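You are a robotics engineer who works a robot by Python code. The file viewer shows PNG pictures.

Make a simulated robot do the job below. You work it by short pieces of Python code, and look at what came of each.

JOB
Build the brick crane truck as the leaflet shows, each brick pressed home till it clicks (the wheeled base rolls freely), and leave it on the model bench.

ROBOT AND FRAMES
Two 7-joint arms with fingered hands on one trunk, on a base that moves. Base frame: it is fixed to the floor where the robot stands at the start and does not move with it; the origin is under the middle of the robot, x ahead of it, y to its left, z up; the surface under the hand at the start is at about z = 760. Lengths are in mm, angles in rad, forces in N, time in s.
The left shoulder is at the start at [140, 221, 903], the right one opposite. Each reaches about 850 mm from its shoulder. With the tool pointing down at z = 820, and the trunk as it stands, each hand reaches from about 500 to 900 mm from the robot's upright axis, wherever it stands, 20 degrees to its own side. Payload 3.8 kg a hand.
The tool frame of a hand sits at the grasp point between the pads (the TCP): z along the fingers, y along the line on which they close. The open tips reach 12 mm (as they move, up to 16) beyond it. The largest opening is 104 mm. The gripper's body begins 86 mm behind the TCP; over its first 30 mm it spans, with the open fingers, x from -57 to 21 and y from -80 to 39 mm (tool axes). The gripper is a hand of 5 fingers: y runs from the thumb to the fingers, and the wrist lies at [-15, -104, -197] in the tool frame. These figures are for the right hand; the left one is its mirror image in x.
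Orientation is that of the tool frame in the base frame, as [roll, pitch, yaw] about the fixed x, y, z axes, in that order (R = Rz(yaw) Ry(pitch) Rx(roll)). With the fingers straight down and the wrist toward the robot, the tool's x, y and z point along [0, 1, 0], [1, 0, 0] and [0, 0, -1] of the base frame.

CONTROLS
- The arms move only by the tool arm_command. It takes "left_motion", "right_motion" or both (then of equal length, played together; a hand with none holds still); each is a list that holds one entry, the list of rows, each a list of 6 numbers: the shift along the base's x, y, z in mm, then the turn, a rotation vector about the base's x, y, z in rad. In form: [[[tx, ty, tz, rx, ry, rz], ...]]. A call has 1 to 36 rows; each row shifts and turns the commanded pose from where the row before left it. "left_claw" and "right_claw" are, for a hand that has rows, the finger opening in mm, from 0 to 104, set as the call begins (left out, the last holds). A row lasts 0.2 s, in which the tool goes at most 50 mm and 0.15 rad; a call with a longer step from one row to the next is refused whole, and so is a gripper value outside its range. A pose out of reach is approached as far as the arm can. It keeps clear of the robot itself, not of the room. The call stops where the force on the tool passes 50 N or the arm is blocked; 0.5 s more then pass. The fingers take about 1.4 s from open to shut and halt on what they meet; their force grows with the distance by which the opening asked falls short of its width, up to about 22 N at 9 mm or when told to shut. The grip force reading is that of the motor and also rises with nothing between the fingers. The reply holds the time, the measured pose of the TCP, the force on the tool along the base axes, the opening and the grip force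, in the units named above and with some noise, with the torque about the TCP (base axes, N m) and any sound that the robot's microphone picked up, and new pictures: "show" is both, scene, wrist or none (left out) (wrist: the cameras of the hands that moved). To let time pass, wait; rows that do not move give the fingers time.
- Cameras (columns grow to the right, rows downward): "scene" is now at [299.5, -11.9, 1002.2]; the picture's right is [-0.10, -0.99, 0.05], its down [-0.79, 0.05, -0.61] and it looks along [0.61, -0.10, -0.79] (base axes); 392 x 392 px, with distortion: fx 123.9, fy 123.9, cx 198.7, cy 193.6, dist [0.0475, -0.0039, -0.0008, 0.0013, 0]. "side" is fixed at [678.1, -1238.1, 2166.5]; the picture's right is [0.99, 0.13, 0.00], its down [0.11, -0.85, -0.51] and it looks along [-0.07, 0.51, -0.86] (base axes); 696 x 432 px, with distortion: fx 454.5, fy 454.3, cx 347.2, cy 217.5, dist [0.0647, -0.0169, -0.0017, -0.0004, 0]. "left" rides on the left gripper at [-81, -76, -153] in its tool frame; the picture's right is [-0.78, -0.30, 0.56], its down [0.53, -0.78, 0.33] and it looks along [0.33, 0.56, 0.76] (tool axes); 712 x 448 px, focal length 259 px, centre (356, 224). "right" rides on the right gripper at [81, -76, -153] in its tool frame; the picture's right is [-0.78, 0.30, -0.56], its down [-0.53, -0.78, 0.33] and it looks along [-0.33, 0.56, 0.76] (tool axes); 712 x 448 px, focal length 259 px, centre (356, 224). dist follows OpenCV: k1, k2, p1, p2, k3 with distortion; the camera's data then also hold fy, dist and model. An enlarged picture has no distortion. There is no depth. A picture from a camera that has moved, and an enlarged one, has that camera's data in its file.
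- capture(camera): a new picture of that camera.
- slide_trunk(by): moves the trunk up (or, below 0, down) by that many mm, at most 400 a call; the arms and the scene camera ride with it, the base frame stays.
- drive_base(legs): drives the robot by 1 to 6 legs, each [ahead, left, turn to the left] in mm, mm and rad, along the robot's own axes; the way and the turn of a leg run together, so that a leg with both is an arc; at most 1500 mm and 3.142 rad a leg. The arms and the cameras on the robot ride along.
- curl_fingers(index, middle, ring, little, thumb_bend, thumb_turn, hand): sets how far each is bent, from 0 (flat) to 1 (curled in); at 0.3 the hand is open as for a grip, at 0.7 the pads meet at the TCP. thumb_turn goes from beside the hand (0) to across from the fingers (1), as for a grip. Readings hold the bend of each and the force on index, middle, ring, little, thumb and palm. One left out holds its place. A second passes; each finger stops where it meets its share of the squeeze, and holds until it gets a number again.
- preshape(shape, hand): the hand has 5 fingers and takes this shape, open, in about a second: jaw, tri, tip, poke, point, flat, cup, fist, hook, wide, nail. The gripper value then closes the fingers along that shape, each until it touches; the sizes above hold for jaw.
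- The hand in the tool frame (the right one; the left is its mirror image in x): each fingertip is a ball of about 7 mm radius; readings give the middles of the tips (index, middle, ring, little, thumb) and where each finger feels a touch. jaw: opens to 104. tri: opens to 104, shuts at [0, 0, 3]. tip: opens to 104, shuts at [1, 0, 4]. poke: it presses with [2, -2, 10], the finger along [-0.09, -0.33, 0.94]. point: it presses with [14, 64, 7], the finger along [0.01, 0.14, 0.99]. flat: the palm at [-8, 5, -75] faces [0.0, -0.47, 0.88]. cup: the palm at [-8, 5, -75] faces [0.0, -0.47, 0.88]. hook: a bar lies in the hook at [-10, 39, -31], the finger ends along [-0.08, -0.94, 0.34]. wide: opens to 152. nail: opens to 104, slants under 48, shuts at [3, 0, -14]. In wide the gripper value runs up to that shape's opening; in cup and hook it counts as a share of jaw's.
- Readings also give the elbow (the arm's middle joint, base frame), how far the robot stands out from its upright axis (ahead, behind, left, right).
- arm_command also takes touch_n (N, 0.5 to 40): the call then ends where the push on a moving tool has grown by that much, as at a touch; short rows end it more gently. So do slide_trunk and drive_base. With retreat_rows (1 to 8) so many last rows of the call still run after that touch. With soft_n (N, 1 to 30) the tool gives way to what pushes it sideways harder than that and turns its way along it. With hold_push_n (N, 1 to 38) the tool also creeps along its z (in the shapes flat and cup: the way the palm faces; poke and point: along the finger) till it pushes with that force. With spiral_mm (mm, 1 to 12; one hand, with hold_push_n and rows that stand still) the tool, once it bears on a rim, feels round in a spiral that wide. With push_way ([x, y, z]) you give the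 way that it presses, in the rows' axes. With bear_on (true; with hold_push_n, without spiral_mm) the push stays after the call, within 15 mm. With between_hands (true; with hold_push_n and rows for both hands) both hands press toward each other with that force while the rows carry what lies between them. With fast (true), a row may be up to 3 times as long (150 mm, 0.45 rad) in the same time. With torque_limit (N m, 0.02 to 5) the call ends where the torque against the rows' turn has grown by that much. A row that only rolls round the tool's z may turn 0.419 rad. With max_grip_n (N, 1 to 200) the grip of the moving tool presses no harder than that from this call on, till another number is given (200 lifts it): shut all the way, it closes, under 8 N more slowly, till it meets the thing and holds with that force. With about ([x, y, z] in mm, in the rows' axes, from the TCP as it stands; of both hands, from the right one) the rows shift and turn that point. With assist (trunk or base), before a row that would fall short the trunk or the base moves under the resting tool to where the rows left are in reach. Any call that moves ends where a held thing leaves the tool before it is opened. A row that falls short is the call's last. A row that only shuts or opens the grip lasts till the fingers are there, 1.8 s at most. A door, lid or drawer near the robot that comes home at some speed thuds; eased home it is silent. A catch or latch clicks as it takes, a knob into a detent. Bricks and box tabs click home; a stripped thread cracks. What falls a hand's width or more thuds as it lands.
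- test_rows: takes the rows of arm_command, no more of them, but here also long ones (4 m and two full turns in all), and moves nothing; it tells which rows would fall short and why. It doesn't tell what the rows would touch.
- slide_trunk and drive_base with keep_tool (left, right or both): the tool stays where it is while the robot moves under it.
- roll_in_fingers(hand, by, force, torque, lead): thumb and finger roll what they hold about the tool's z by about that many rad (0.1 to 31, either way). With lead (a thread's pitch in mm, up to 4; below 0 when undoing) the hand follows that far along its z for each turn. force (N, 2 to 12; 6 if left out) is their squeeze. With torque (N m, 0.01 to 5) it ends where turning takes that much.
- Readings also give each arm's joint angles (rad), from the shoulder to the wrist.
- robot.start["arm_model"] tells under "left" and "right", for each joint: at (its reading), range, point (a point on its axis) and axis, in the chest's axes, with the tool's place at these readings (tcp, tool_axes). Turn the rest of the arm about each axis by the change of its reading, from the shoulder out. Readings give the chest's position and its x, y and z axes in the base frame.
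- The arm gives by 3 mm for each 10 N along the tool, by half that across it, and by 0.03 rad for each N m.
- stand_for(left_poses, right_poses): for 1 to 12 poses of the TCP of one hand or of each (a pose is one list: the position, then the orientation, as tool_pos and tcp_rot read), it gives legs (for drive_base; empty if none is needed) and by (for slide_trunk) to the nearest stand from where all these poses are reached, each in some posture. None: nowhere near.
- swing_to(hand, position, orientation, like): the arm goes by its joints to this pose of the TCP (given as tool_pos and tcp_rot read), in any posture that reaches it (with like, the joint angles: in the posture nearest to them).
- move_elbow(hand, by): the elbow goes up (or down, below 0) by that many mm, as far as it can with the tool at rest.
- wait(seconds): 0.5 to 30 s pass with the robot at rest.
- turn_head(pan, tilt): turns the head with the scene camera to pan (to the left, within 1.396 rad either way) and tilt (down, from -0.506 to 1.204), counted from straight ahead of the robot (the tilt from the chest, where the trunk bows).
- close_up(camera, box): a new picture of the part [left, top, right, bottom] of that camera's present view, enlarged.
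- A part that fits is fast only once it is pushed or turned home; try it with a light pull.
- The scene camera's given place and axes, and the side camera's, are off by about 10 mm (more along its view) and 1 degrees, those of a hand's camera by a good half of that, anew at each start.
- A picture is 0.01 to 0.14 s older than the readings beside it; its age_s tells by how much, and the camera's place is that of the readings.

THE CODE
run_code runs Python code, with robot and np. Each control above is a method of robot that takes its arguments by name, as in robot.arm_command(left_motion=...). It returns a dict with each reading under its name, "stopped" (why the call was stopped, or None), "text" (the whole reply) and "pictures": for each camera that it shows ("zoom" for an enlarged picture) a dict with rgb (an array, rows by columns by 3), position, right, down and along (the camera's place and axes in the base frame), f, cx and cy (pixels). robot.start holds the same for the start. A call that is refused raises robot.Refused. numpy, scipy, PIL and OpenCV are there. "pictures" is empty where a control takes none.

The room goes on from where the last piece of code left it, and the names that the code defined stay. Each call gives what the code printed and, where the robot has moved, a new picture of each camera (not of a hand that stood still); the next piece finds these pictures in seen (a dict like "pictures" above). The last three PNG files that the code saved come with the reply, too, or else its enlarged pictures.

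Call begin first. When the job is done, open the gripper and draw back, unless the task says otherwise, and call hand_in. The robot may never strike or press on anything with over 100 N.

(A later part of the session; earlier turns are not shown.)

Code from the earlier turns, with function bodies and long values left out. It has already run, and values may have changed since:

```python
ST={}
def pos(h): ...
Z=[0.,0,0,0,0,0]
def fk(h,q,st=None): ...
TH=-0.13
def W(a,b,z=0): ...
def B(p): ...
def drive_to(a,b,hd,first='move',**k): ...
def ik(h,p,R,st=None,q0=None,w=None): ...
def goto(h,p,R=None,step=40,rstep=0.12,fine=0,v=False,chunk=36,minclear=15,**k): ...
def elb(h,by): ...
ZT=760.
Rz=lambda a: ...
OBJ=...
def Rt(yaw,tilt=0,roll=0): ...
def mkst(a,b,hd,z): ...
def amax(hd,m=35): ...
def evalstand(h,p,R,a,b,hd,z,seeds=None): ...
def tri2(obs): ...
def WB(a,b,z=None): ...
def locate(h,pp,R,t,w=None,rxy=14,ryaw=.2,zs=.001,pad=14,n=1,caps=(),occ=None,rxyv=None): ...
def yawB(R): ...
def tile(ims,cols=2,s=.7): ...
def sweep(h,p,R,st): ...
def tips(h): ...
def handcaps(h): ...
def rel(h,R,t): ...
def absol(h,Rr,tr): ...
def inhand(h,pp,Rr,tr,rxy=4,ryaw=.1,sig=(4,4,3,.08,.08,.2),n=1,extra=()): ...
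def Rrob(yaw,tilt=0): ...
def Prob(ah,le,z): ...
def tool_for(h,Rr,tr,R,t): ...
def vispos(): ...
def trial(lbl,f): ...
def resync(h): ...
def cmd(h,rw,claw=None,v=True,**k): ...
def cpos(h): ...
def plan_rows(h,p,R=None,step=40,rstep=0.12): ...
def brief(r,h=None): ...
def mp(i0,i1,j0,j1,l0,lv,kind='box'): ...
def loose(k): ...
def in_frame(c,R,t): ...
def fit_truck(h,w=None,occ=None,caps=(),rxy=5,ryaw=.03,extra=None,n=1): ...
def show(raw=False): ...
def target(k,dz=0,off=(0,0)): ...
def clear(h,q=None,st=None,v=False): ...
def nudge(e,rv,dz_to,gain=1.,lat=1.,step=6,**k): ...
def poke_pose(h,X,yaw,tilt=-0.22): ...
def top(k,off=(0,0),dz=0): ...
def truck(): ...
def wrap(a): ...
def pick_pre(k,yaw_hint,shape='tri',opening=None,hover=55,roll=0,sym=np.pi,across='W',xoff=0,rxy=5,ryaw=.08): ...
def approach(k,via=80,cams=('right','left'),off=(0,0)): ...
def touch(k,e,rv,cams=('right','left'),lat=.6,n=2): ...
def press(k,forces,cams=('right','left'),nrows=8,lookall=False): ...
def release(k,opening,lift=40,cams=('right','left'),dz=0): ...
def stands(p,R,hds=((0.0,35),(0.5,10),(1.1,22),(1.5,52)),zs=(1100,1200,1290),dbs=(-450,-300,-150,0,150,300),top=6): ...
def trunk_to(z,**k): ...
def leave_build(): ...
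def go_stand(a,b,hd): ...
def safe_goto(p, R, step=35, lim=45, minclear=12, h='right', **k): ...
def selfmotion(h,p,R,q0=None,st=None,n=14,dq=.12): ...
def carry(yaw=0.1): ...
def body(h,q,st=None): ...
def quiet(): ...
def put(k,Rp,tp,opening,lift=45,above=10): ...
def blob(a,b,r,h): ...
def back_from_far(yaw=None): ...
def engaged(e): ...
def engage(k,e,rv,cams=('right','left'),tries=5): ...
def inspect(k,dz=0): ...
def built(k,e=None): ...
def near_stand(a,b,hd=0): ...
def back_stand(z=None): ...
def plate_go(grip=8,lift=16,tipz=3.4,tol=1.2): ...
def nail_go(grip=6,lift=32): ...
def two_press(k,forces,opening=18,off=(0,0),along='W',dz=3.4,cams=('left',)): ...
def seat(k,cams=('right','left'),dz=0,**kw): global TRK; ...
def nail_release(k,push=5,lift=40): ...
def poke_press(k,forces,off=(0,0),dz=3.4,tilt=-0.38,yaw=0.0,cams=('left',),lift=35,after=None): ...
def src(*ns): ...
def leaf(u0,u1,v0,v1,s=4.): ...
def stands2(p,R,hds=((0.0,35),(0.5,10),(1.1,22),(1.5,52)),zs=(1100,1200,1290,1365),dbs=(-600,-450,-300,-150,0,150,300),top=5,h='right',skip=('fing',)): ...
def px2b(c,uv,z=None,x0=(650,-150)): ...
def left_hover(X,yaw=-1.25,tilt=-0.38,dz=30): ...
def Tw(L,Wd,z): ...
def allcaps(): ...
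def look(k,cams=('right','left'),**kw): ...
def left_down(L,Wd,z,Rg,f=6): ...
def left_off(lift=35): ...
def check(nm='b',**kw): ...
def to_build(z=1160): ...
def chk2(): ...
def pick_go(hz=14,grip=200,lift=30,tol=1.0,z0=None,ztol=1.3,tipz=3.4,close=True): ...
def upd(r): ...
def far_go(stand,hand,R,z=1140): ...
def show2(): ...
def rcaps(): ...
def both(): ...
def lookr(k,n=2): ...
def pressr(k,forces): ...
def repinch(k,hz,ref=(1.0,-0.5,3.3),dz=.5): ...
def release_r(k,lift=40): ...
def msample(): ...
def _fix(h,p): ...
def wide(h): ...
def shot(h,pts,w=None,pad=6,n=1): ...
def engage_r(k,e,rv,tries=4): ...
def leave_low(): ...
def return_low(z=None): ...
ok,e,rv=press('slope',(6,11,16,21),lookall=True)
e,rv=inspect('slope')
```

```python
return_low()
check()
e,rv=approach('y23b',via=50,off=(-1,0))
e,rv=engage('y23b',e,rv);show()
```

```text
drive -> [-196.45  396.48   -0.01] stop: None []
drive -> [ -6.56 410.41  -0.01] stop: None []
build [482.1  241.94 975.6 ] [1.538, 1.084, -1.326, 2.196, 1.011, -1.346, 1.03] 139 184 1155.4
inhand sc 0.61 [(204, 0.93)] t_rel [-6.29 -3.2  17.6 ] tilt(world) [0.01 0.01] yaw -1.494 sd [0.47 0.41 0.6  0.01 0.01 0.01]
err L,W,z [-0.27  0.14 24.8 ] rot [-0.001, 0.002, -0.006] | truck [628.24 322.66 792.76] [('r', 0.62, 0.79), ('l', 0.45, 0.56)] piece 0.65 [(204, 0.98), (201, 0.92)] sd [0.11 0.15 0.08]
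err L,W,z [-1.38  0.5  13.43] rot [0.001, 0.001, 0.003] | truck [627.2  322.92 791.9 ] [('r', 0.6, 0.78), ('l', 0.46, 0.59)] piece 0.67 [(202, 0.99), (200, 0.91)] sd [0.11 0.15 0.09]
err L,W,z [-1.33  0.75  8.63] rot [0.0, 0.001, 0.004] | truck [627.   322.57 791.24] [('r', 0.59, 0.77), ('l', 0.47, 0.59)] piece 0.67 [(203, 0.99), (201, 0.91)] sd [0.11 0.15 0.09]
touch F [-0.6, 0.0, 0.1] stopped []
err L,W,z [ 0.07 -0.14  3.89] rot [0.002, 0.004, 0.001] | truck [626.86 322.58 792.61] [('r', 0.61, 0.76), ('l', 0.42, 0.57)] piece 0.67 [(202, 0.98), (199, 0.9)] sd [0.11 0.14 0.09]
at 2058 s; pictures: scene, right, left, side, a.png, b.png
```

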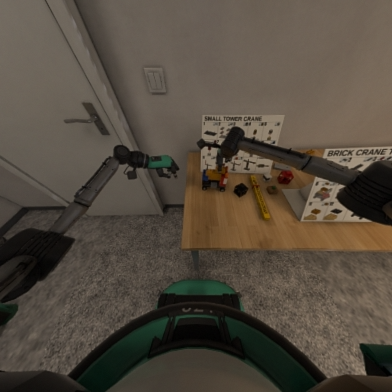

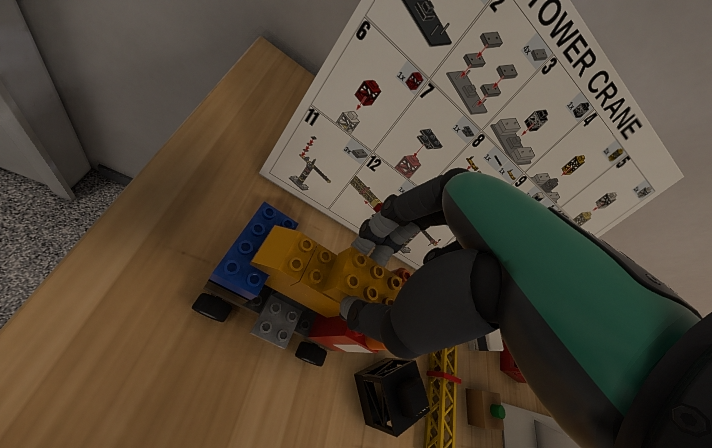

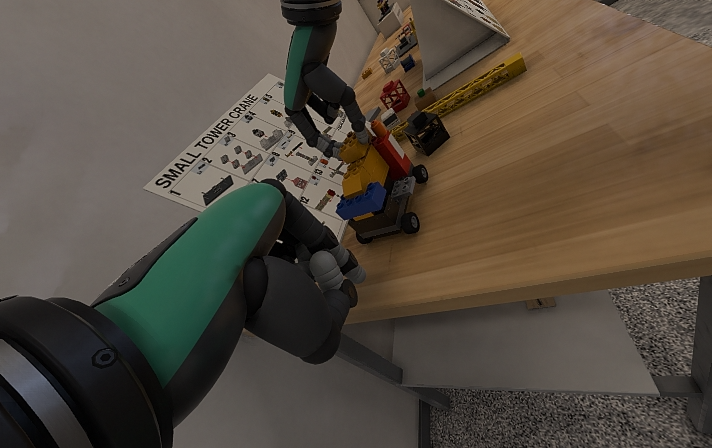

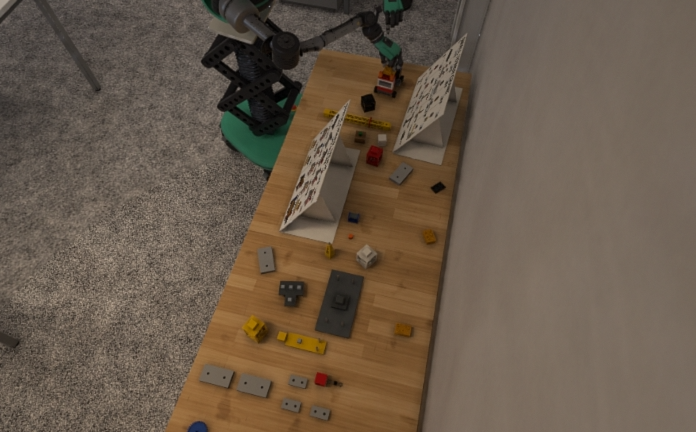

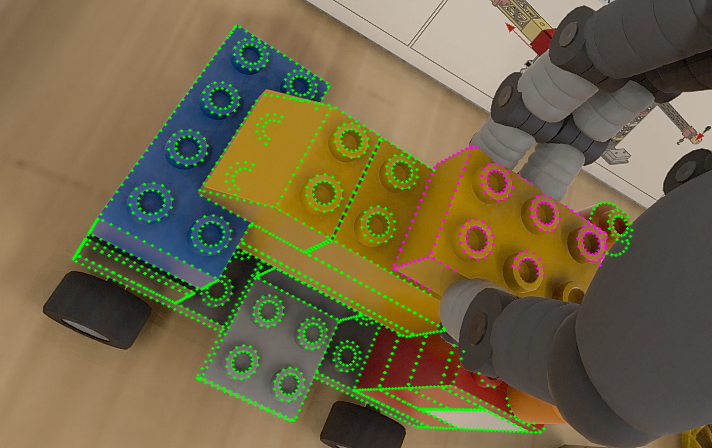

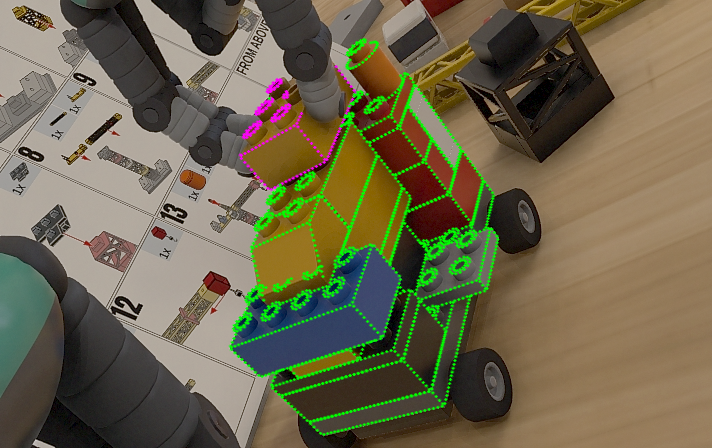

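```python
ok,e,rv=press('y23b',(7,11,13,16,20),lookall=True);print(ok)
if ok:
    release('y23b',48,lift=50)
    e,rv=inspect('y23b');built('y23b',e);show()
for k in ('y23c','y23d'):
    pp,R,t=OBJ[k];y=wrap(yawB(R)+np.pi/2);print(k,B(t),y)
```

```text
right t 2059.6 B [627.73 305.96 883.1 ] F [-1.2, -0.1, 6.8] M [0.01, 0.05, 0.03] open 22.2 ff [11.2, 10.4, 0.1, 0.1, 22.9, 0.0] stop: 
err L,W,z [ 0.07 -0.23  3.59] rot [0.005, 0.006, 0.001] | truck [627.52 323.27 791.91] [('r', 0.61, 0.76), ('l', 0.49, 0.57)] piece 0.67 [(205, 0.96), (202, 0.92)] sd [0.11 0.14 0.09]
right t 2061.6 B [627.57 307.25 880.2 ] F [-2.1, 0.4, 9.6] M [0.02, 0.0, 0.02] open 21.6 ff [11.3, 10.2, 0.0, 0.0, 23.2, 0.0] stop: 
err L,W,z [ 0.17 -0.04  0.92] rot [-0.0, 0.026, 0.001] | truck [626.76 324.05 791.34] [('r', 0.58, 0.76), ('l', 0.5, 0.59)] piece 0.66 [(198, 0.91), (190, 0.92)] sd [0.12 0.15 0.09]
   ## SOUND 2063.4 heard: click
right t 2063.4 B [627.21 306.9  879.4 ] F [-2.3, 0.3, 12.8] M [0.01, 0.02, -0.03] open 22.0 ff [11.5, 10.5, 0.0, 0.0, 23.4, 0.0] stop: 
   > heard: click
err L,W,z [ 0.08 -0.11  0.47] rot [0.008, 0.0, 0.001] | truck [626.47 323.75 791.6 ] [('r', 0.6, 0.77), ('l', 0.51, 0.56)] piece 0.61 [(203, 0.95), (192, 0.9)] sd [0.12 0.16 0.09]
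True
right t 2070.1 B [628.31 305.43 930.3 ] F [0.9, -0.7, -0.4] M [-0.01, 0.02, -0.03] open 45.0 ff [0.0, 0.2, 0.1, 0.1, 0.0, 0.0] stop: 
err L,W,z [ 0.04 -0.34  0.64] rot [0.006, -0.002, 0.0] | truck [626.81 322.18 792.23] [('r', 0.63, 0.79), ('l', 0.55, 0.57)] piece 0.69 [(251, 0.98), (274, 0.85)] sd [0.1  0.11 0.07]
err L,W,z [ 0.12 -0.29  0.53] rot [0.006, 0.0, 0.0] | truck [627.14 322.42 791.14] [('r', 0.66, 0.76), ('l', 0.55, 0.59)] piece 0.68 [(309, 0.97), (274, 0.9)] sd [0.08 0.1  0.06]
y23c [ 913.83 -352.69  760.77] 0.506343891763485
y23d [ 885.02 -696.09  760.2 ] 1.6183932093027913
at 2071 s; pictures: scene, right, side, a.png, b.png
```

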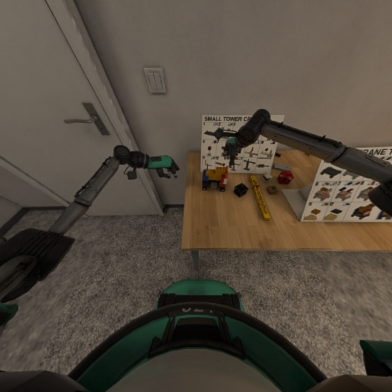

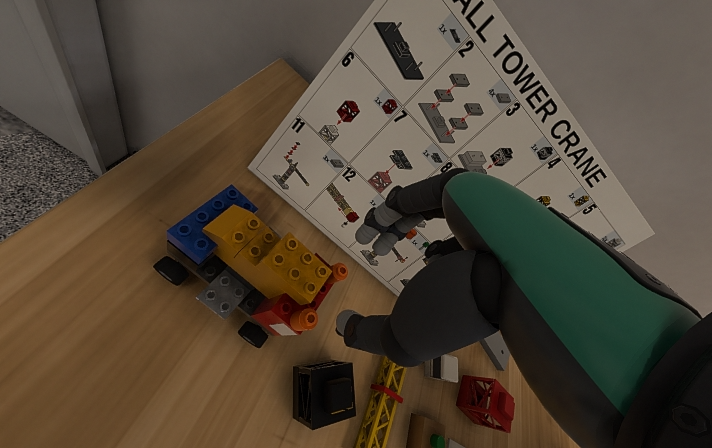

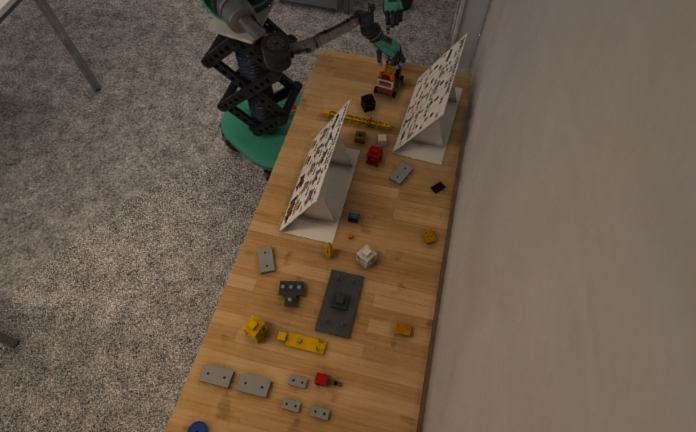

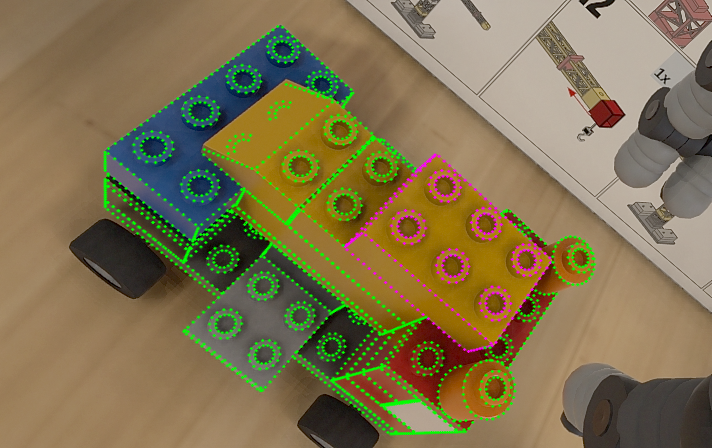

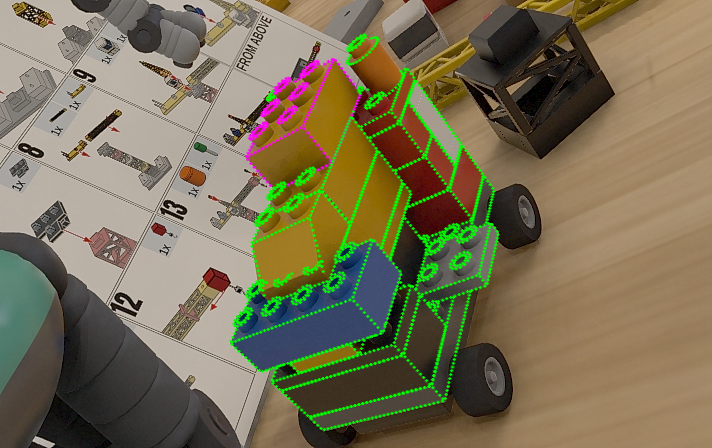

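```python
quiet()
hd=((1.1,22),(1.5,52))
for roll in (-.15,-.3):
    Rg=Rt(1.618,0,roll);p=OBJ['y23d'][2]+[0,0,13]-Rg.apply([-7.5,0,3.4])
    print('y23d roll',roll);stands2(p,Rg,hds=hd,dbs=(-300,-200,-100,0),zs=(1050,1100,1150),skip=(),top=2)
for roll,tilt in ((0,0),(-.2,0),(-.3,0)):
    Rg=Rt(.506,tilt,roll);p=OBJ['y23c'][2]+[0,0,13]-Rg.apply([-7.5,0,3.4])
    print('y23c roll',roll,tilt);stands2(p,Rg,hds=hd,dbs=(-400,-300,-200,-100,0),zs=(1100,1150,1200,1250),skip=(),top=2)
for roll in (0,.2):
    Rg=Rt(-.715,0,roll);p=OBJ['blkp23'][2]+[0,0,-7]
    print('blkp23 roll',roll);stands2(p,Rg,hds=hd,dbs=(-400,-300,-200,-100,0,100,200),zs=(1100,1150,1200,1250),skip=(),top=3)
```

```text
y23d roll -0.15
y23d roll -0.3
(1.5, 52, -896, 1100, 576, [(76, 981, 0.7), (33, 938, 0.7), (26, 931, 0.7), (95, 1054, 0.5), (95, 1146, 0.7)], {'wrist': 77, 'palm': 71, 'cam': 34, 'fing': 58})
(1.5, 52, -796, 1100, 577, [(63, 968, 0.6), (32, 937, 0.6), (26, 931, 0.6), (95, 1031, 0.4), (95, 1147, 0.7)], {'wrist': 77, 'palm': 71, 'cam': 34, 'fing': 58})
y23c roll 0 0
(1.5, 52, -446, 1150, 576, [(-10, 1036, 0.5), (-42, 986, 0.8), (-49, 978, 0.9), (18, 1107, 0.3), (74, 1178, 0.8)], {'wrist': 84, 'palm': 29, 'cam': 68, 'fing': 7})
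(1.5, 52, -546, 1150, 585, [(28, 1049, 0.7), (6, 999, 0.9), (2, 994, 0.9), (50, 1131, 0.5), (54, 1144, 0.5)], {'wrist': 84, 'palm': 29, 'cam': 68, 'fing': 7})
y23c roll -0.2 0
(1.5, 52, -445, 1200, 579, [(9, 1098, 0.4), (-27, 1029, 0.8), (-24, 1040, 0.7), (77, 1181, 0.3), (84, 1188, 0.8)], {'wrist': 81, 'palm': 39, 'cam': 47, 'fing': 12})
(1.5, 52, -645, 1100, 585, [(47, 1013, 0.9), (40, 985, 0.9), (45, 1000, 0.9), (46, 1075, 0.9), (46, 1069, 0.9)], {'wrist': 81, 'palm': 39, 'cam': 47, 'fing': 12})
y23c roll -0.3 0
(1.5, 52, -445, 1200, 574, [(14, 1107, 0.4), (-28, 1028, 0.8), (-26, 1044, 0.7), (80, 1184, 0.6), (85, 1191, 0.9)], {'wrist': 77, 'palm': 44, 'cam': 35, 'fing': 15})
(1.5, 52, -445, 1150, 553, [(0, 1069, 0.2), (-29, 988, 0.7), (-36, 977, 0.8), (56, 1160, 0.6), (83, 1190, 0.7)], {'wrist': 77, 'palm': 44, 'cam': 35, 'fing': 15})
blkp23 roll 0
(1.5, 52, -137, 1150, 581, [(-49, 1048, 0.4), (-57, 992, 0.8), (-56, 1007, 0.7), (13, 1143, 0.5), (13, 1156, 0.9)], {'wrist': -4, 'palm': 11, 'cam': 9, 'fing': 17})
(1.5, 52, -37, 1150, 586, [(-32, 1055, 0.2), (-44, 1001, 0.6), (13, 1153, 0.5), (13, 1150, 0.2), (13, 1153, 0.5)], {'wrist': -4, 'palm': 11, 'cam': 9, 'fing': 17})
(1.5, 52, -37, 1100, 572, [(-41, 1022, 0.2), (-62, 952, 0.6), (-51, 990, 0.4), (13, 1118, 0.4), (13, 1145, 0.6)], {'wrist': -4, 'palm': 11, 'cam': 9, 'fing': 17})
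blkp23 roll 0.2
(1.5, 52, -137, 1200, 580, [(-21, 1068, 0.5), (-30, 1018, 0.8), (44, 1178, 0.9), (44, 1177, 0.4), (44, 1178, 0.9)], {'wrist': 26, 'palm': 42, 'cam': 8, 'fing': 22})
(1.5, 52, -137, 1150, 559, [(-36, 1033, 0.4), (-47, 962, 0.8), (-43, 987, 0.6), (44, 1158, 0.4), (44, 1178, 0.8)], {'wrist': 26, 'palm': 42, 'cam': 8, 'fing': 22})
(1.5, 52, -37, 1150, 569, [(-34, 1040, 0.2), (-30, 977, 0.6), (44, 1169, 0.4), (44, 1167, 0.2), (44, 1169, 0.5)], {'wrist': 26, 'palm': 42, 'cam': 8, 'fing': 22})
at 2071 s; pictures: none, as the robot has not moved
```

```python
a_,b_=OBJ['y23c'],OBJ['y23d'];OBJ['y23c']=(loose('y23c'),b_[1],b_[2]);OBJ['y23d']=(loose('y23d'),a_[1],a_[2])
goto('right',np.r_[pos('right')[:2],ZT+215],None,step=30)
elb('right',-150);resync('right')
leave_build()
far_go((51,-880,1.5),(820,-700),Rt(1.55,0,-.3),z=1150)
elb('right',70);resync('right')
trunk_to(1105)
safe_goto(W(870,-698,870),Rt(1.6,0,-.3),lim=45)
pick_pre('y23c',1.618,'tri',hover=50,roll=-.3,xoff=-7.2)
```

```text
None [0.977, 0.192, -0.347, 1.555, 0.302, -1.66, 0.26] [277.13 142.02 980.3 ] 109
trunk 1367.8 stop: None clear 506 274
travel [ 482.82  238.   1149.1 ] [0.476, 0.361, -0.278, 2.044, 0.351, -1.738, 0.34] [ 156.89   91.31 1136.8 ] [  55.54  915.12 1315.6 ]
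drive -> [-60.73 411.3   -0.01] stop: None []
drive -> [ -61.53 -871.63    1.49] stop: None []
drive -> [  57.97 -882.33    1.49] stop: None []
right at [ 821.18 -700.05 1151.8 ] {'upper': 317, 'elbow': 292, 'fore': 160, 'wrist': 142, 'palm': 128, 'cam': 215, 'fing': 113} [-0.202, 0.857, 1.183, 1.426, 0.981, -1.524, -1.031]
None [-0.775, 0.988, 1.253, 1.428, 1.374, -1.223, -0.901] [  524.82 -1002.73  1263.2 ] 113
trunk 1146.7 stop: None clear 596 79
[ 820.59 -700.94  934.7 ] {'upper': 104, 'elbow': 79, 'fore': 112, 'wrist': 143, 'palm': 128, 'cam': 195, 'fing': 113} [-0.309, 0.852, 1.328, 1.48, 1.14, -1.497, -1.019]
None [-0.838, 0.923, 1.405, 1.48, 1.496, -1.206, -0.941] [ 517.16 -995.06 1051.9 ] 114
trunk 1104.6 stop: None clear 576 41
right at [ 869.18 -697.71  871.4 ] {'upper': 91, 'elbow': 66, 'fore': 99, 'wrist': 88, 'palm': 77, 'cam': 132, 'fing': 64} [-0.281, 0.979, 1.304, 1.166, 1.243, -1.41, -1.223]
right at [ 884.48 -694.4   828.6 ] err 1.95 0.0017 clear 48 q [-0.216, 1.002, 1.203, 1.005, 1.272, -1.33, -1.349]
y23c [ 885.71 -697.16  760.1 ] yaw 1.618 0.64 [(303, 0.99)] {'upper': 91, 'elbow': 66, 'fore': 88, 'wrist': 70, 'palm': 61, 'cam': 90, 'fing': 48}
at 2117 s; pictures: scene, right, left, side, a.png
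```

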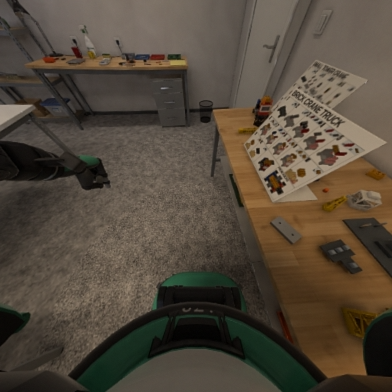

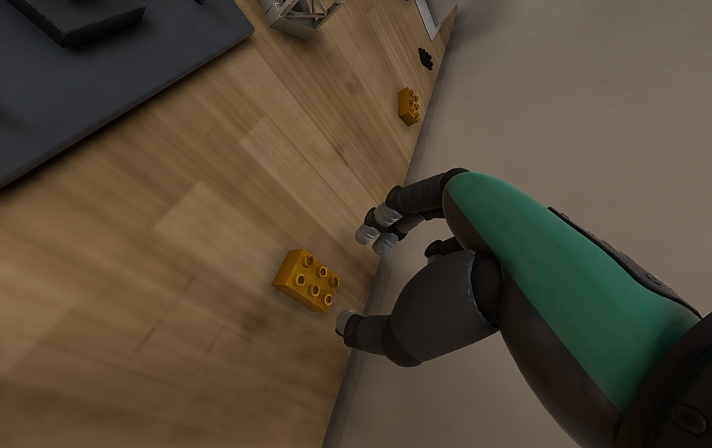

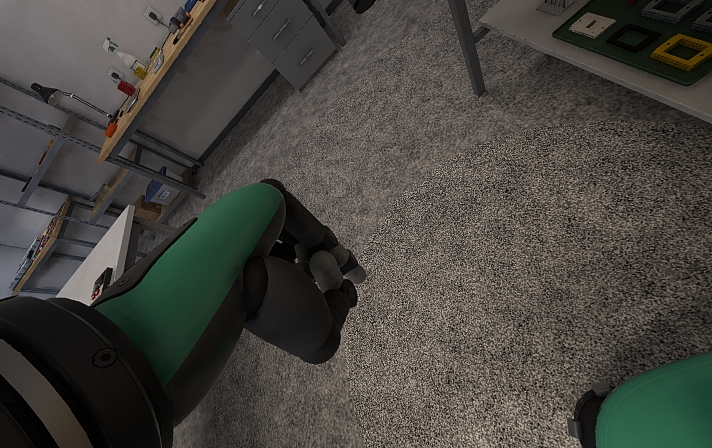

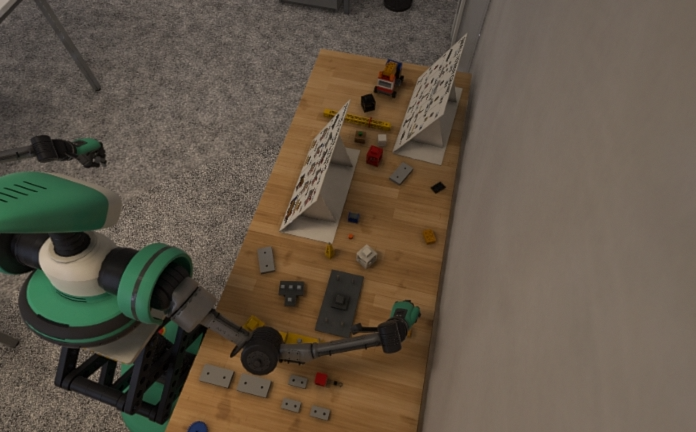

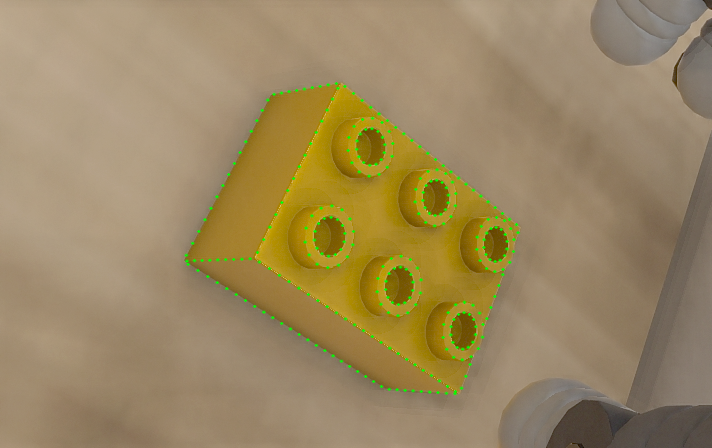

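```python
elb('right',60);resync('right')
pick_go(hz=15,lift=40)
print(ST['right_fingertips'])
```

```text
None [-0.773, 1.117, 1.192, 0.998, 1.789, -1.077, -1.347] [ 547.95 -936.67 1027.1 ] 49
at grasp: off [-0.62  1.33  0.67] [(255, 0.96)] 38
right t 2123.0 B [ 878.12 -699.77  776.8 ] F [-0.4, -0.1, 0.3] M [0.01, -0.03, 0.03] open 23.2 ff [11.6, 9.4, 0.1, 0.0, 20.9, 0.1] stop: 
inhand sc 0.65 [(193, 0.97)] t_rel [-5.08 -1.14 18.81] tilt(world) [-0.01  0.01] yaw 0.091 sd [0.58 0.36 0.45 0.01 0.01 0.01]
[[9.2, 19.4, 3.4], [-8.6, 19.9, 2.9], [-24.5, -3.9, -65.9], [-36.9, -4.6, -71.5], [-0.4, -20.7, 2.9]]
at 2125 s; pictures: scene, right, side, b.png
```

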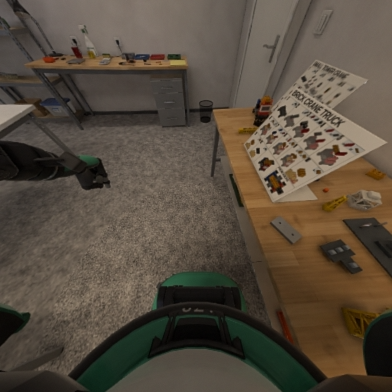

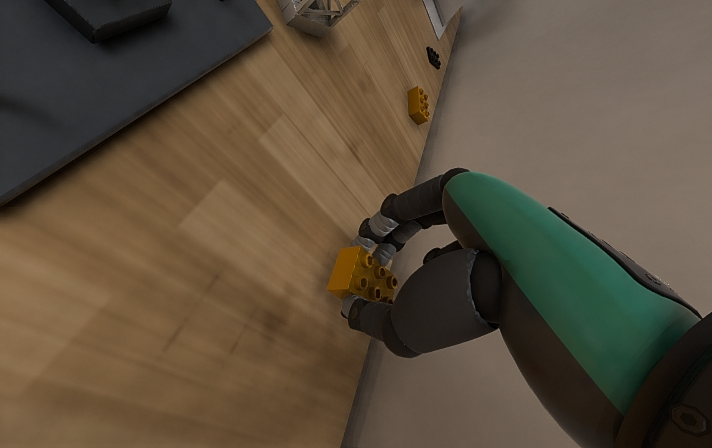

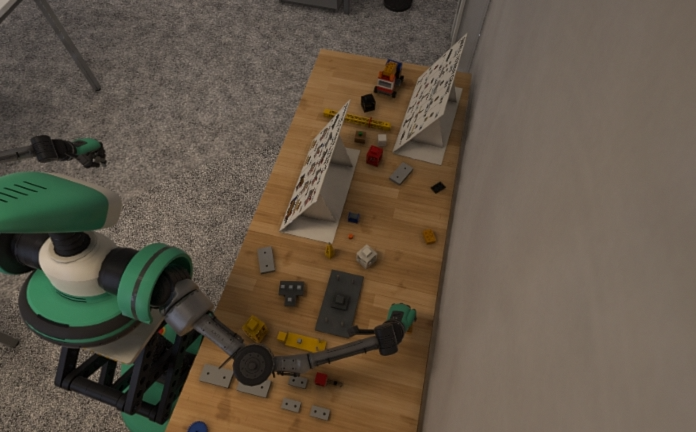

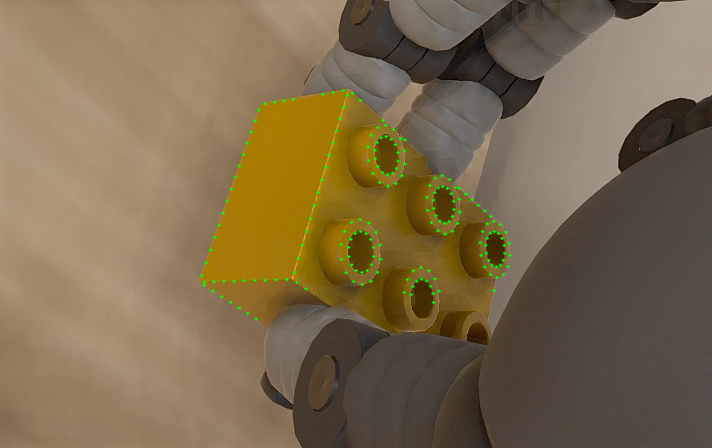

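```python
back_from_far()
to_build()
check()
e,rv=approach('y23c',via=40,off=(0,0))
e,rv=engage('y23c',e,rv);show()
```

```text
right at [ 849.1  -699.93  962.1 ] {'upper': 159, 'elbow': 134, 'fore': 125, 'wrist': 107, 'palm': 98, 'cam': 179, 'fing': 85} [-0.817, 1.065, 1.588, 1.274, 1.55, -1.384, -1.079]
trunk 1366.5 stop: None clear 704 86
right at [ 779.84 -670.06 1140.2 ] {'upper': 303, 'elbow': 278, 'fore': 196, 'wrist': 178, 'palm': 169, 'cam': 251, 'fing': 156} [-0.239, 0.796, 1.114, 1.574, 1.012, -1.504, -0.962]
drive -> [-148.52 -885.83    1.49] stop: None []
None [0.099, 0.675, 1.138, 1.571, 0.731, -1.696, -1.122] [ 272.65 -877.46 1154.7 ] 203
right at [  62.85 -411.32 1144.5 ] err 1.52 0.0063 clear 321 q [0.442, 0.23, -0.188, 2.035, 0.244, -1.772, 0.202]
drive -> [ -72.73 -884.69   -0.  ] stop: None []
drive -> [-79.69 406.7    0.  ] stop: None []
drive -> [  0.34 412.42   0.  ] stop: None []
trunk 1159.1 stop: None clear 434 105
build [491.5  238.73 938.4 ] [0.499, 0.279, -0.19, 2.187, 0.276, -1.831, 0.26] 104 186
inhand sc 0.67 [(198, 0.97)] t_rel [-4.82 -1.47 18.13] tilt(world) [-0.01 -0.28] yaw -1.418 sd [0.41 0.46 0.62 0.01 0.01 0.01]
err L,W,z [ 0.37 -0.23 24.94] rot [-0.017, 0.004, 0.011] | truck [626.72 324.03 792.14] [('r', 0.63, 0.75), ('l', 0.49, 0.5)] piece 0.67 [(204, 0.97), (193, 0.9)] sd [0.15 0.14 0.08]
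err L,W,z [-0.71 -0.92 14.61] rot [-0.001, 0.005, 0.002] | truck [626.68 322.9  791.85] [('r', 0.57, 0.76), ('l', 0.48, 0.51)] piece 0.68 [(198, 0.97), (189, 0.91)] sd [0.16 0.15 0.1 ]
err L,W,z [ 0.47 -0.    7.85] rot [-0.0, -0.005, 0.002] | truck [626.24 323.69 791.82] [('r', 0.61, 0.76), ('l', 0.45, 0.54)] piece 0.7 [(199, 0.97), (187, 0.93)] sd [0.17 0.16 0.1 ]
touch F [0.0, 0.2, 0.8] stopped []
err L,W,z [-0.04 -0.34  3.86] rot [-0.006, 0.003, 0.001] | truck [627.12 323.87 792.56] [('r', 0.63, 0.76), ('l', 0.49, 0.54)] piece 0.68 [(202, 0.98), (191, 0.9)] sd [0.16 0.16 0.11]
at 2173 s; pictures: scene, right, left, side, a.png, b.png
```

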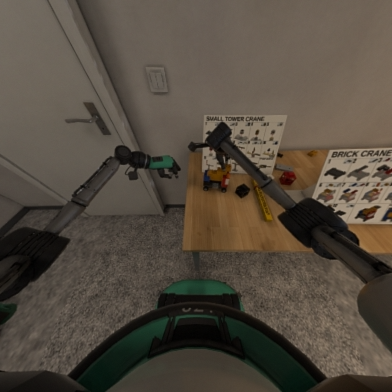

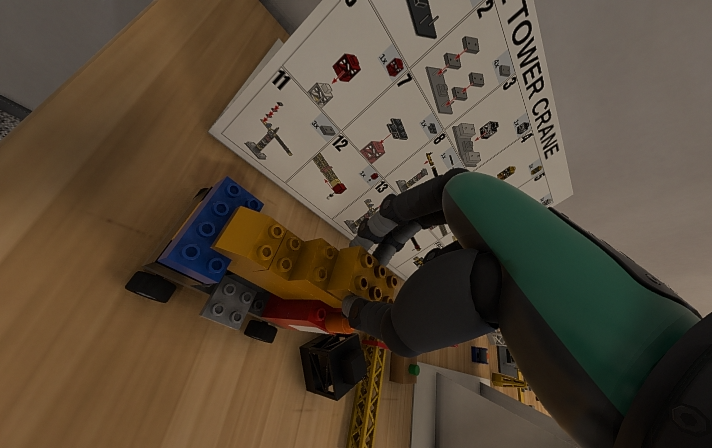

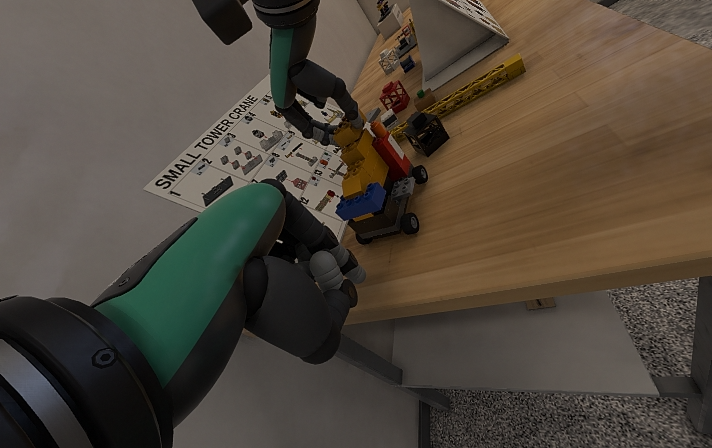

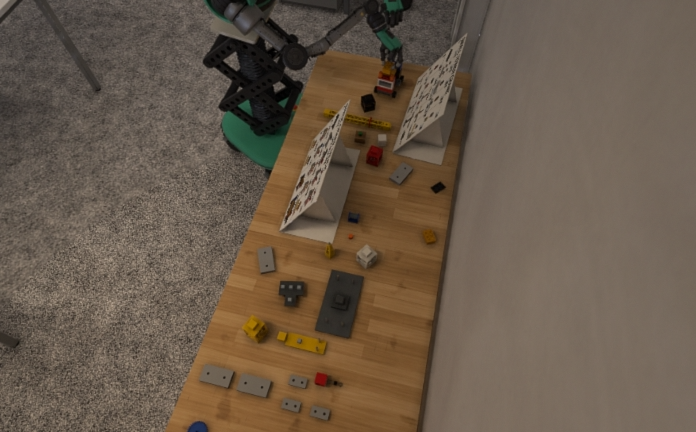

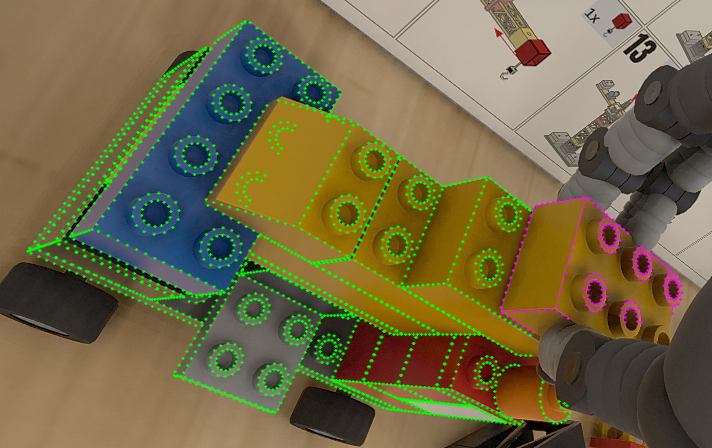

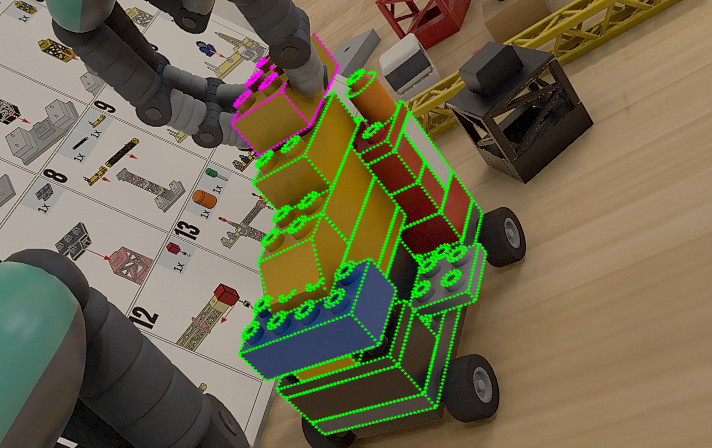

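```python
ok,e,rv=press('y23c',(7,11,13,15,18),lookall=True);print(ok);show()
```

```text
right t 2174.9 B [624.21 292.79 899.2 ] F [-0.1, -0.2, 7.4] M [0.01, 0.01, 0.01] open 22.4 ff [12.5, 8.7, 0.0, 0.2, 22.0, 0.0] stop: 
err L,W,z [-0.06 -0.33  3.54] rot [-0.004, 0.002, 0.002] | truck [626.67 322.61 791.05] [('r', 0.54, 0.76), ('l', 0.51, 0.56)] piece 0.7 [(202, 0.95), (185, 0.93)] sd [0.17 0.16 0.11]
right t 2176.9 B [625.16 294.83 898.7 ] F [-0.2, 0.1, 8.5] M [-0.02, 0.0, 0.01] open 22.4 ff [12.5, 9.1, 0.1, 0.1, 22.4, 0.0] stop: 
err L,W,z [-0.12 -0.37  1.45] rot [-0.01, -0.006, 0.001] | truck [626.9  324.81 792.69] [('r', 0.62, 0.76), ('l', 0.5, 0.55)] piece 0.7 [(201, 0.95), (176, 0.89)] sd [0.18 0.16 0.11]
   ## SOUND 2178.8 heard: click
right t 2178.8 B [625.51 293.67 895.5 ] F [-1.0, -0.2, 12.6] M [-0.03, 0.01, 0.0] open 22.9 ff [13.0, 9.1, 0.0, 0.1, 23.3, 0.0] stop: 
   > heard: click
err L,W,z [-0.31 -0.53  0.64] rot [-0.001, 0.005, 0.001] | truck [627.72 323.62 790.93] [('r', 0.52, 0.76), ('l', 0.47, 0.55)] piece 0.69 [(197, 0.95), (173, 0.84)] sd [0.19 0.17 0.11]
True
at 2179 s; pictures: scene, right, side, a.png, b.png
```

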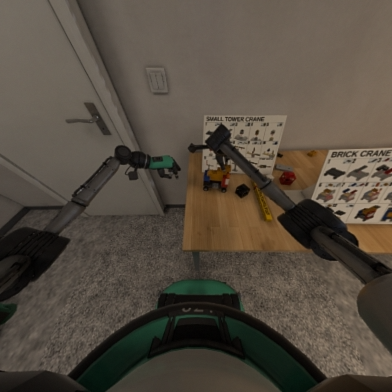

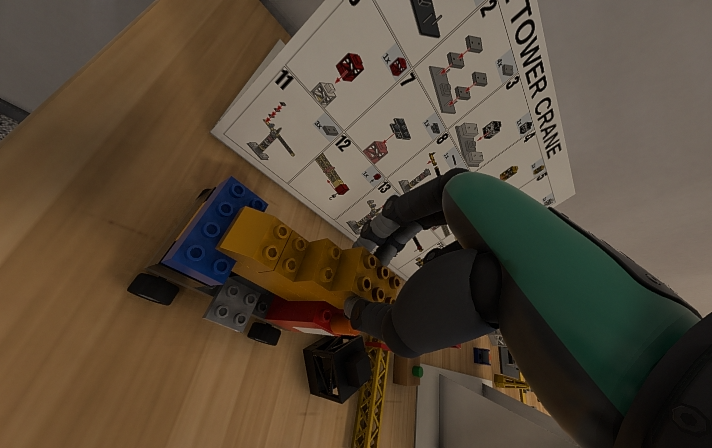

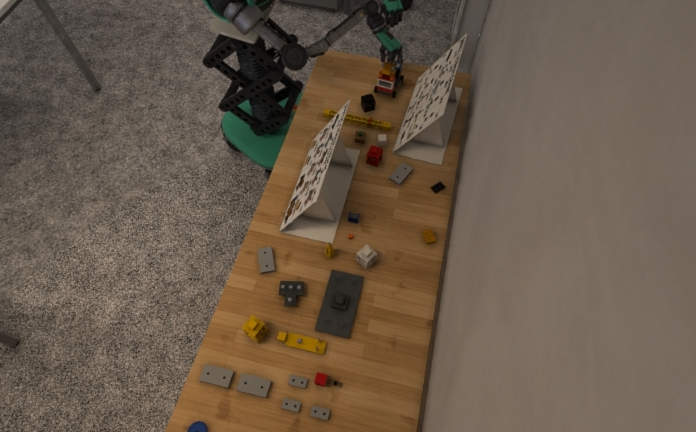

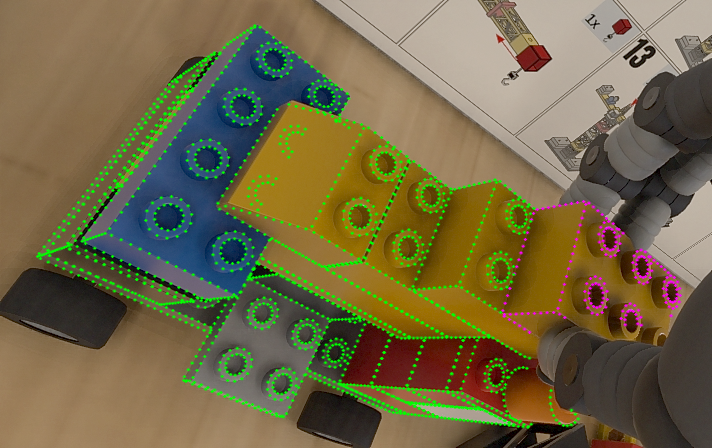

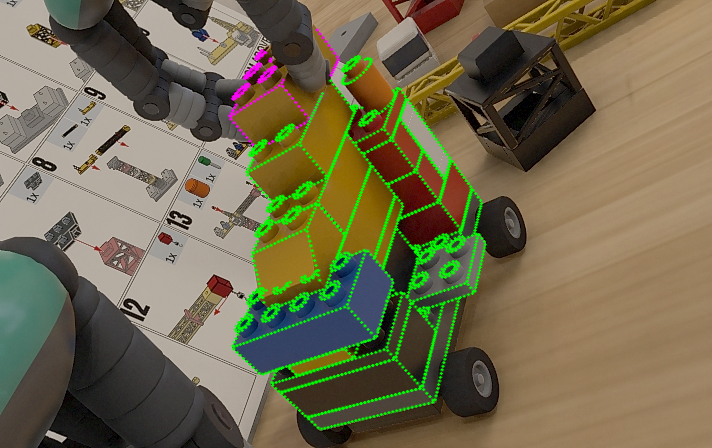

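```python
release('y23c',48,lift=50)
e,rv=inspect('y23c');built('y23c',e);show();E_C=e.copy()
import time;t0=time.time()
def best_pose(X,tipoff,yaws,tilts,rolls,stands_,opening=0,top=8):
    out=[];old=ST['right_opening'];ST['right_opening']=opening
    for (a,b,hd,z) in stands_:
        st=mkst(a,b,hd,z);sh=st['chest position']+np.array(st['chest axes']).T@[39.6,-221,0]
        for y in yaws:
            for ti in tilts:
                for ro in rolls:
                    R=Rt(y,ti,ro);p=X-R.apply(tipoff);d=np.linalg.norm(p+R.apply([-15,-104,-197])-sh)
                    if d>592: continue
                    q,er=ik('right',p,R,st,q0=[0.2,1.6,-1.2,1.3,1.2,-0.5,1.2])
                    if er>1.5: continue
                    c=clear('right',q,st,v=True);out.append((min(c.values()),(a,b,hd,z),y,ti,ro,int(d),c,int(fk('right',q,st)[0][3][2])))
    ST['right_opening']=old
    out.sort(key=lambda t:-t[0])
    for o in out[:top]: print(o)
best_pose(OBJ['blkp23'][2]+[0,0,14],[1,0,4],(0,.4,.86,1.2),(0,-.15,-.3),(0,-.15,-.3),[(52,b,1.5,z) for b in (-200,-300) for z in (1200,1250)])
print(time.time()-t0)
```

```text
right t 2185.0 B [623.82 291.93 947.4 ] F [-0.1, 0.1, 0.6] M [0.01, 0.01, -0.03] open 46.0 ff [0.0, 0.1, 0.1, 0.0, 0.0, 0.0] stop: 
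err L,W,z [ 0.06 -0.36  0.59] rot [0.004, -0.0, -0.001] | truck [627.15 321.89 793.05] [('r', 0.63, 0.76), ('l', 0.51, 0.56)] piece 0.39 [(291, 0.98), (271, 0.87)] sd [0.11 0.1  0.07]
err L,W,z [ 0.1  -0.34  0.61] rot [0.005, 0.001, -0.001] | truck [627.14 322.29 792.54] [('r', 0.72, 0.72), ('l', 0.5, 0.56)] piece 0.68 [(309, 0.94), (271, 0.85)] sd [0.08 0.1  0.06]
(27, (52, -200, 1.5, 1200), 0.4, -0.3, -0.15, 550, {'upper': 119, 'elbow': 94, 'fore': 64, 'wrist': 46, 'palm': 63, 'cam': 27, 'fing': 28}, 1199)
(27, (52, -200, 1.5, 1250), 0.4, -0.3, -0.15, 577, {'upper': 116, 'elbow': 91, 'fore': 64, 'wrist': 46, 'palm': 63, 'cam': 27, 'fing': 28}, 1196)
(27, (52, -300, 1.5, 1200), 0.4, -0.3, -0.15, 558, {'upper': 104, 'elbow': 79, 'fore': 64, 'wrist': 46, 'palm': 63, 'cam': 27, 'fing': 28}, 1183)
(27, (52, -300, 1.5, 1250), 0.4, -0.3, -0.15, 587, {'upper': 91, 'elbow': 66, 'fore': 54, 'wrist': 46, 'palm': 63, 'cam': 27, 'fing': 28}, 1171)
(23, (52, -200, 1.5, 1200), 0.4, -0.3, 0, 562, {'upper': 115, 'elbow': 90, 'fore': 64, 'wrist': 46, 'palm': 57, 'cam': 40, 'fing': 23}, 1194)
(23, (52, -200, 1.5, 1250), 0.4, -0.3, 0, 588, {'upper': 109, 'elbow': 84, 'fore': 64, 'wrist': 46, 'palm': 57, 'cam': 40, 'fing': 23}, 1189)
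(23, (52, -300, 1.5, 1200), 0.4, -0.3, 0, 564, {'upper': 100, 'elbow': 75, 'fore': 64, 'wrist': 46, 'palm': 57, 'cam': 40, 'fing': 23}, 1179)
(19, (52, -200, 1.5, 1200), 0.4, -0.15, -0.15, 562, {'upper': 116, 'elbow': 91, 'fore': 79, 'wrist': 68, 'palm': 49, 'cam': 25, 'fing': 19}, 1195)
9.860690593719482
at 2187 s; pictures: scene, right, side, a.png, b.png
```

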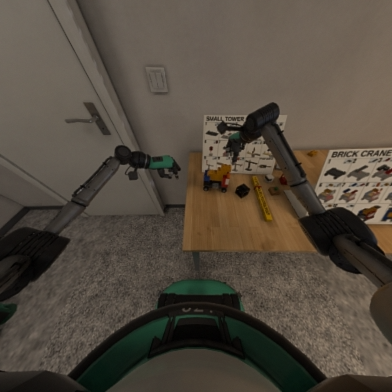

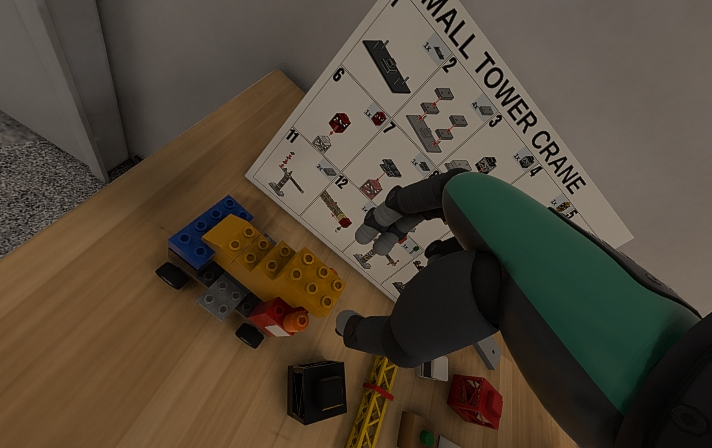

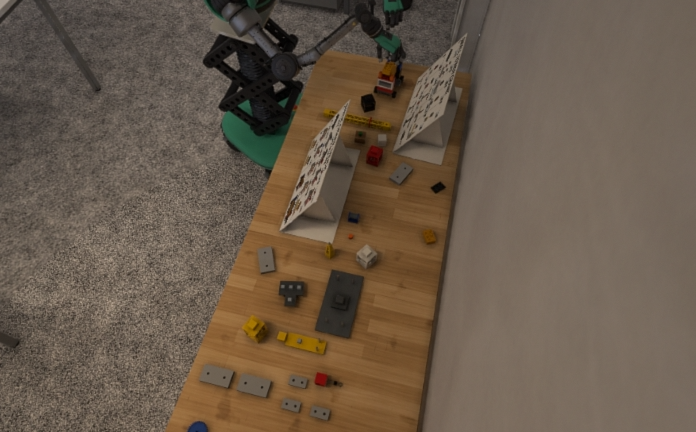

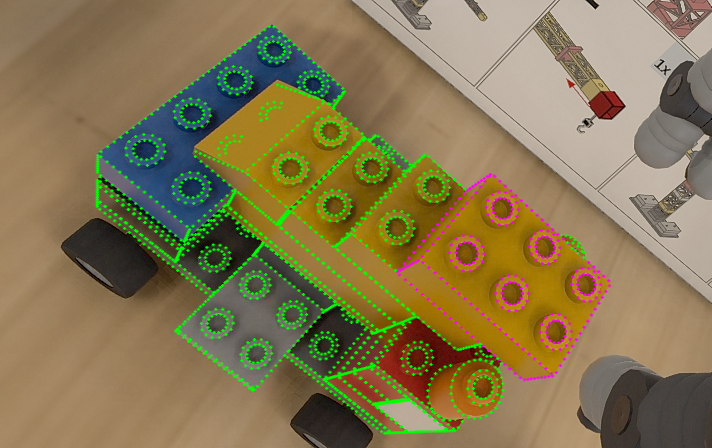

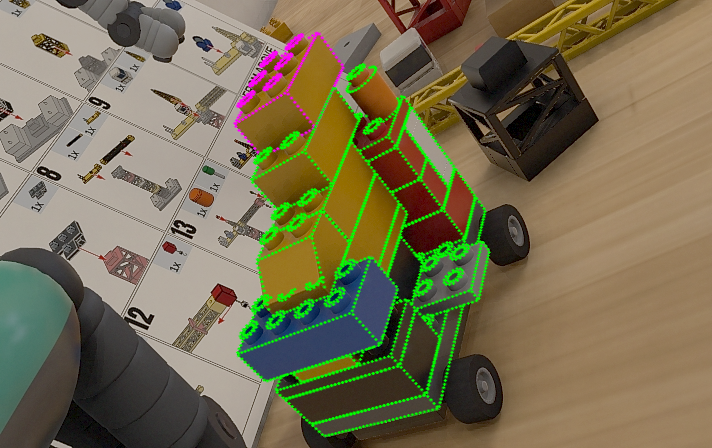

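```python
goto('right',np.r_[pos('right')[:2],ZT+215],None,step=30)
upd(robot.preshape(shape='poke',hand='right'))
leave_build()
go_stand(51,-270,1.5)
Rp_=Rt(0.45,-.3,0)
safe_goto(W(810,-240,1150),Rp_,lim=55)
print(B(ST['right_elbow']))
def guard(lim=55,by=90):
    c=clear('right',v=True)
    if min(c['upper'],c['elbow'],c['fore'])<lim: elb('right',by);resync('right');c=clear('right',v=True)
    return c
elb('right',90);resync('right');elb('right',70);resync('right')
trunk_to(1295);print(B(ST['right_elbow']),clear('right',v=True))
elb('right',90);resync('right')
trunk_to(1225);print(B(ST['right_elbow']),clear('right',v=True))
elb('right',90);resync('right');print(B(pos('right')),clear('right',v=True))
```

```text
trunk 1366.3 stop: None clear 501 277
travel [ 491.68  242.79 1146.8 ] [0.552, 0.545, -0.41, 2.037, 0.504, -1.663, 0.494] [ 169.4   51.9 1158.4] [  61.46  920.74 1323.3 ]
drive -> [-59.69 416.48   0.  ] stop: None []
drive -> [ -56.93 -277.32    1.5 ] stop: None []
drive -> [  50.85 -268.57    1.5 ] stop: None []
right t 2215.4 B [ 459.31   42.2  1148.4 ] F [-0.8, 0.4, 0.2] M [-0.01, 0.03, -0.04] open 0.1 ff [0.0, 0.0, 0.1, 0.1, 0.0, 0.0] stop: 
   > right hand out of reach, approached as far as the arm can: row 2 (row 2: joint 4 at its end (1 is at the shoulder); short by 12.0 mm and 0.017 rad)
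Traceback (most recent call last):
  File "code202", line 6, in <module>
    safe_goto(W(810,-240,1150),Rp_,lim=55)
    ~~~~~~~~~^^^^^^^^^^^^^^^^^^^^^^^^^^^^^
  File "code72", line 29, in safe_goto
    if 'out of reach' in r['text']: brief(r,h);raise RuntimeError('reach')
                                               ^^^^^^^^^^^^^^^^^^^^^^^^^^^
RuntimeError: reach
at 2215 s; pictures: scene, right, left, side
```

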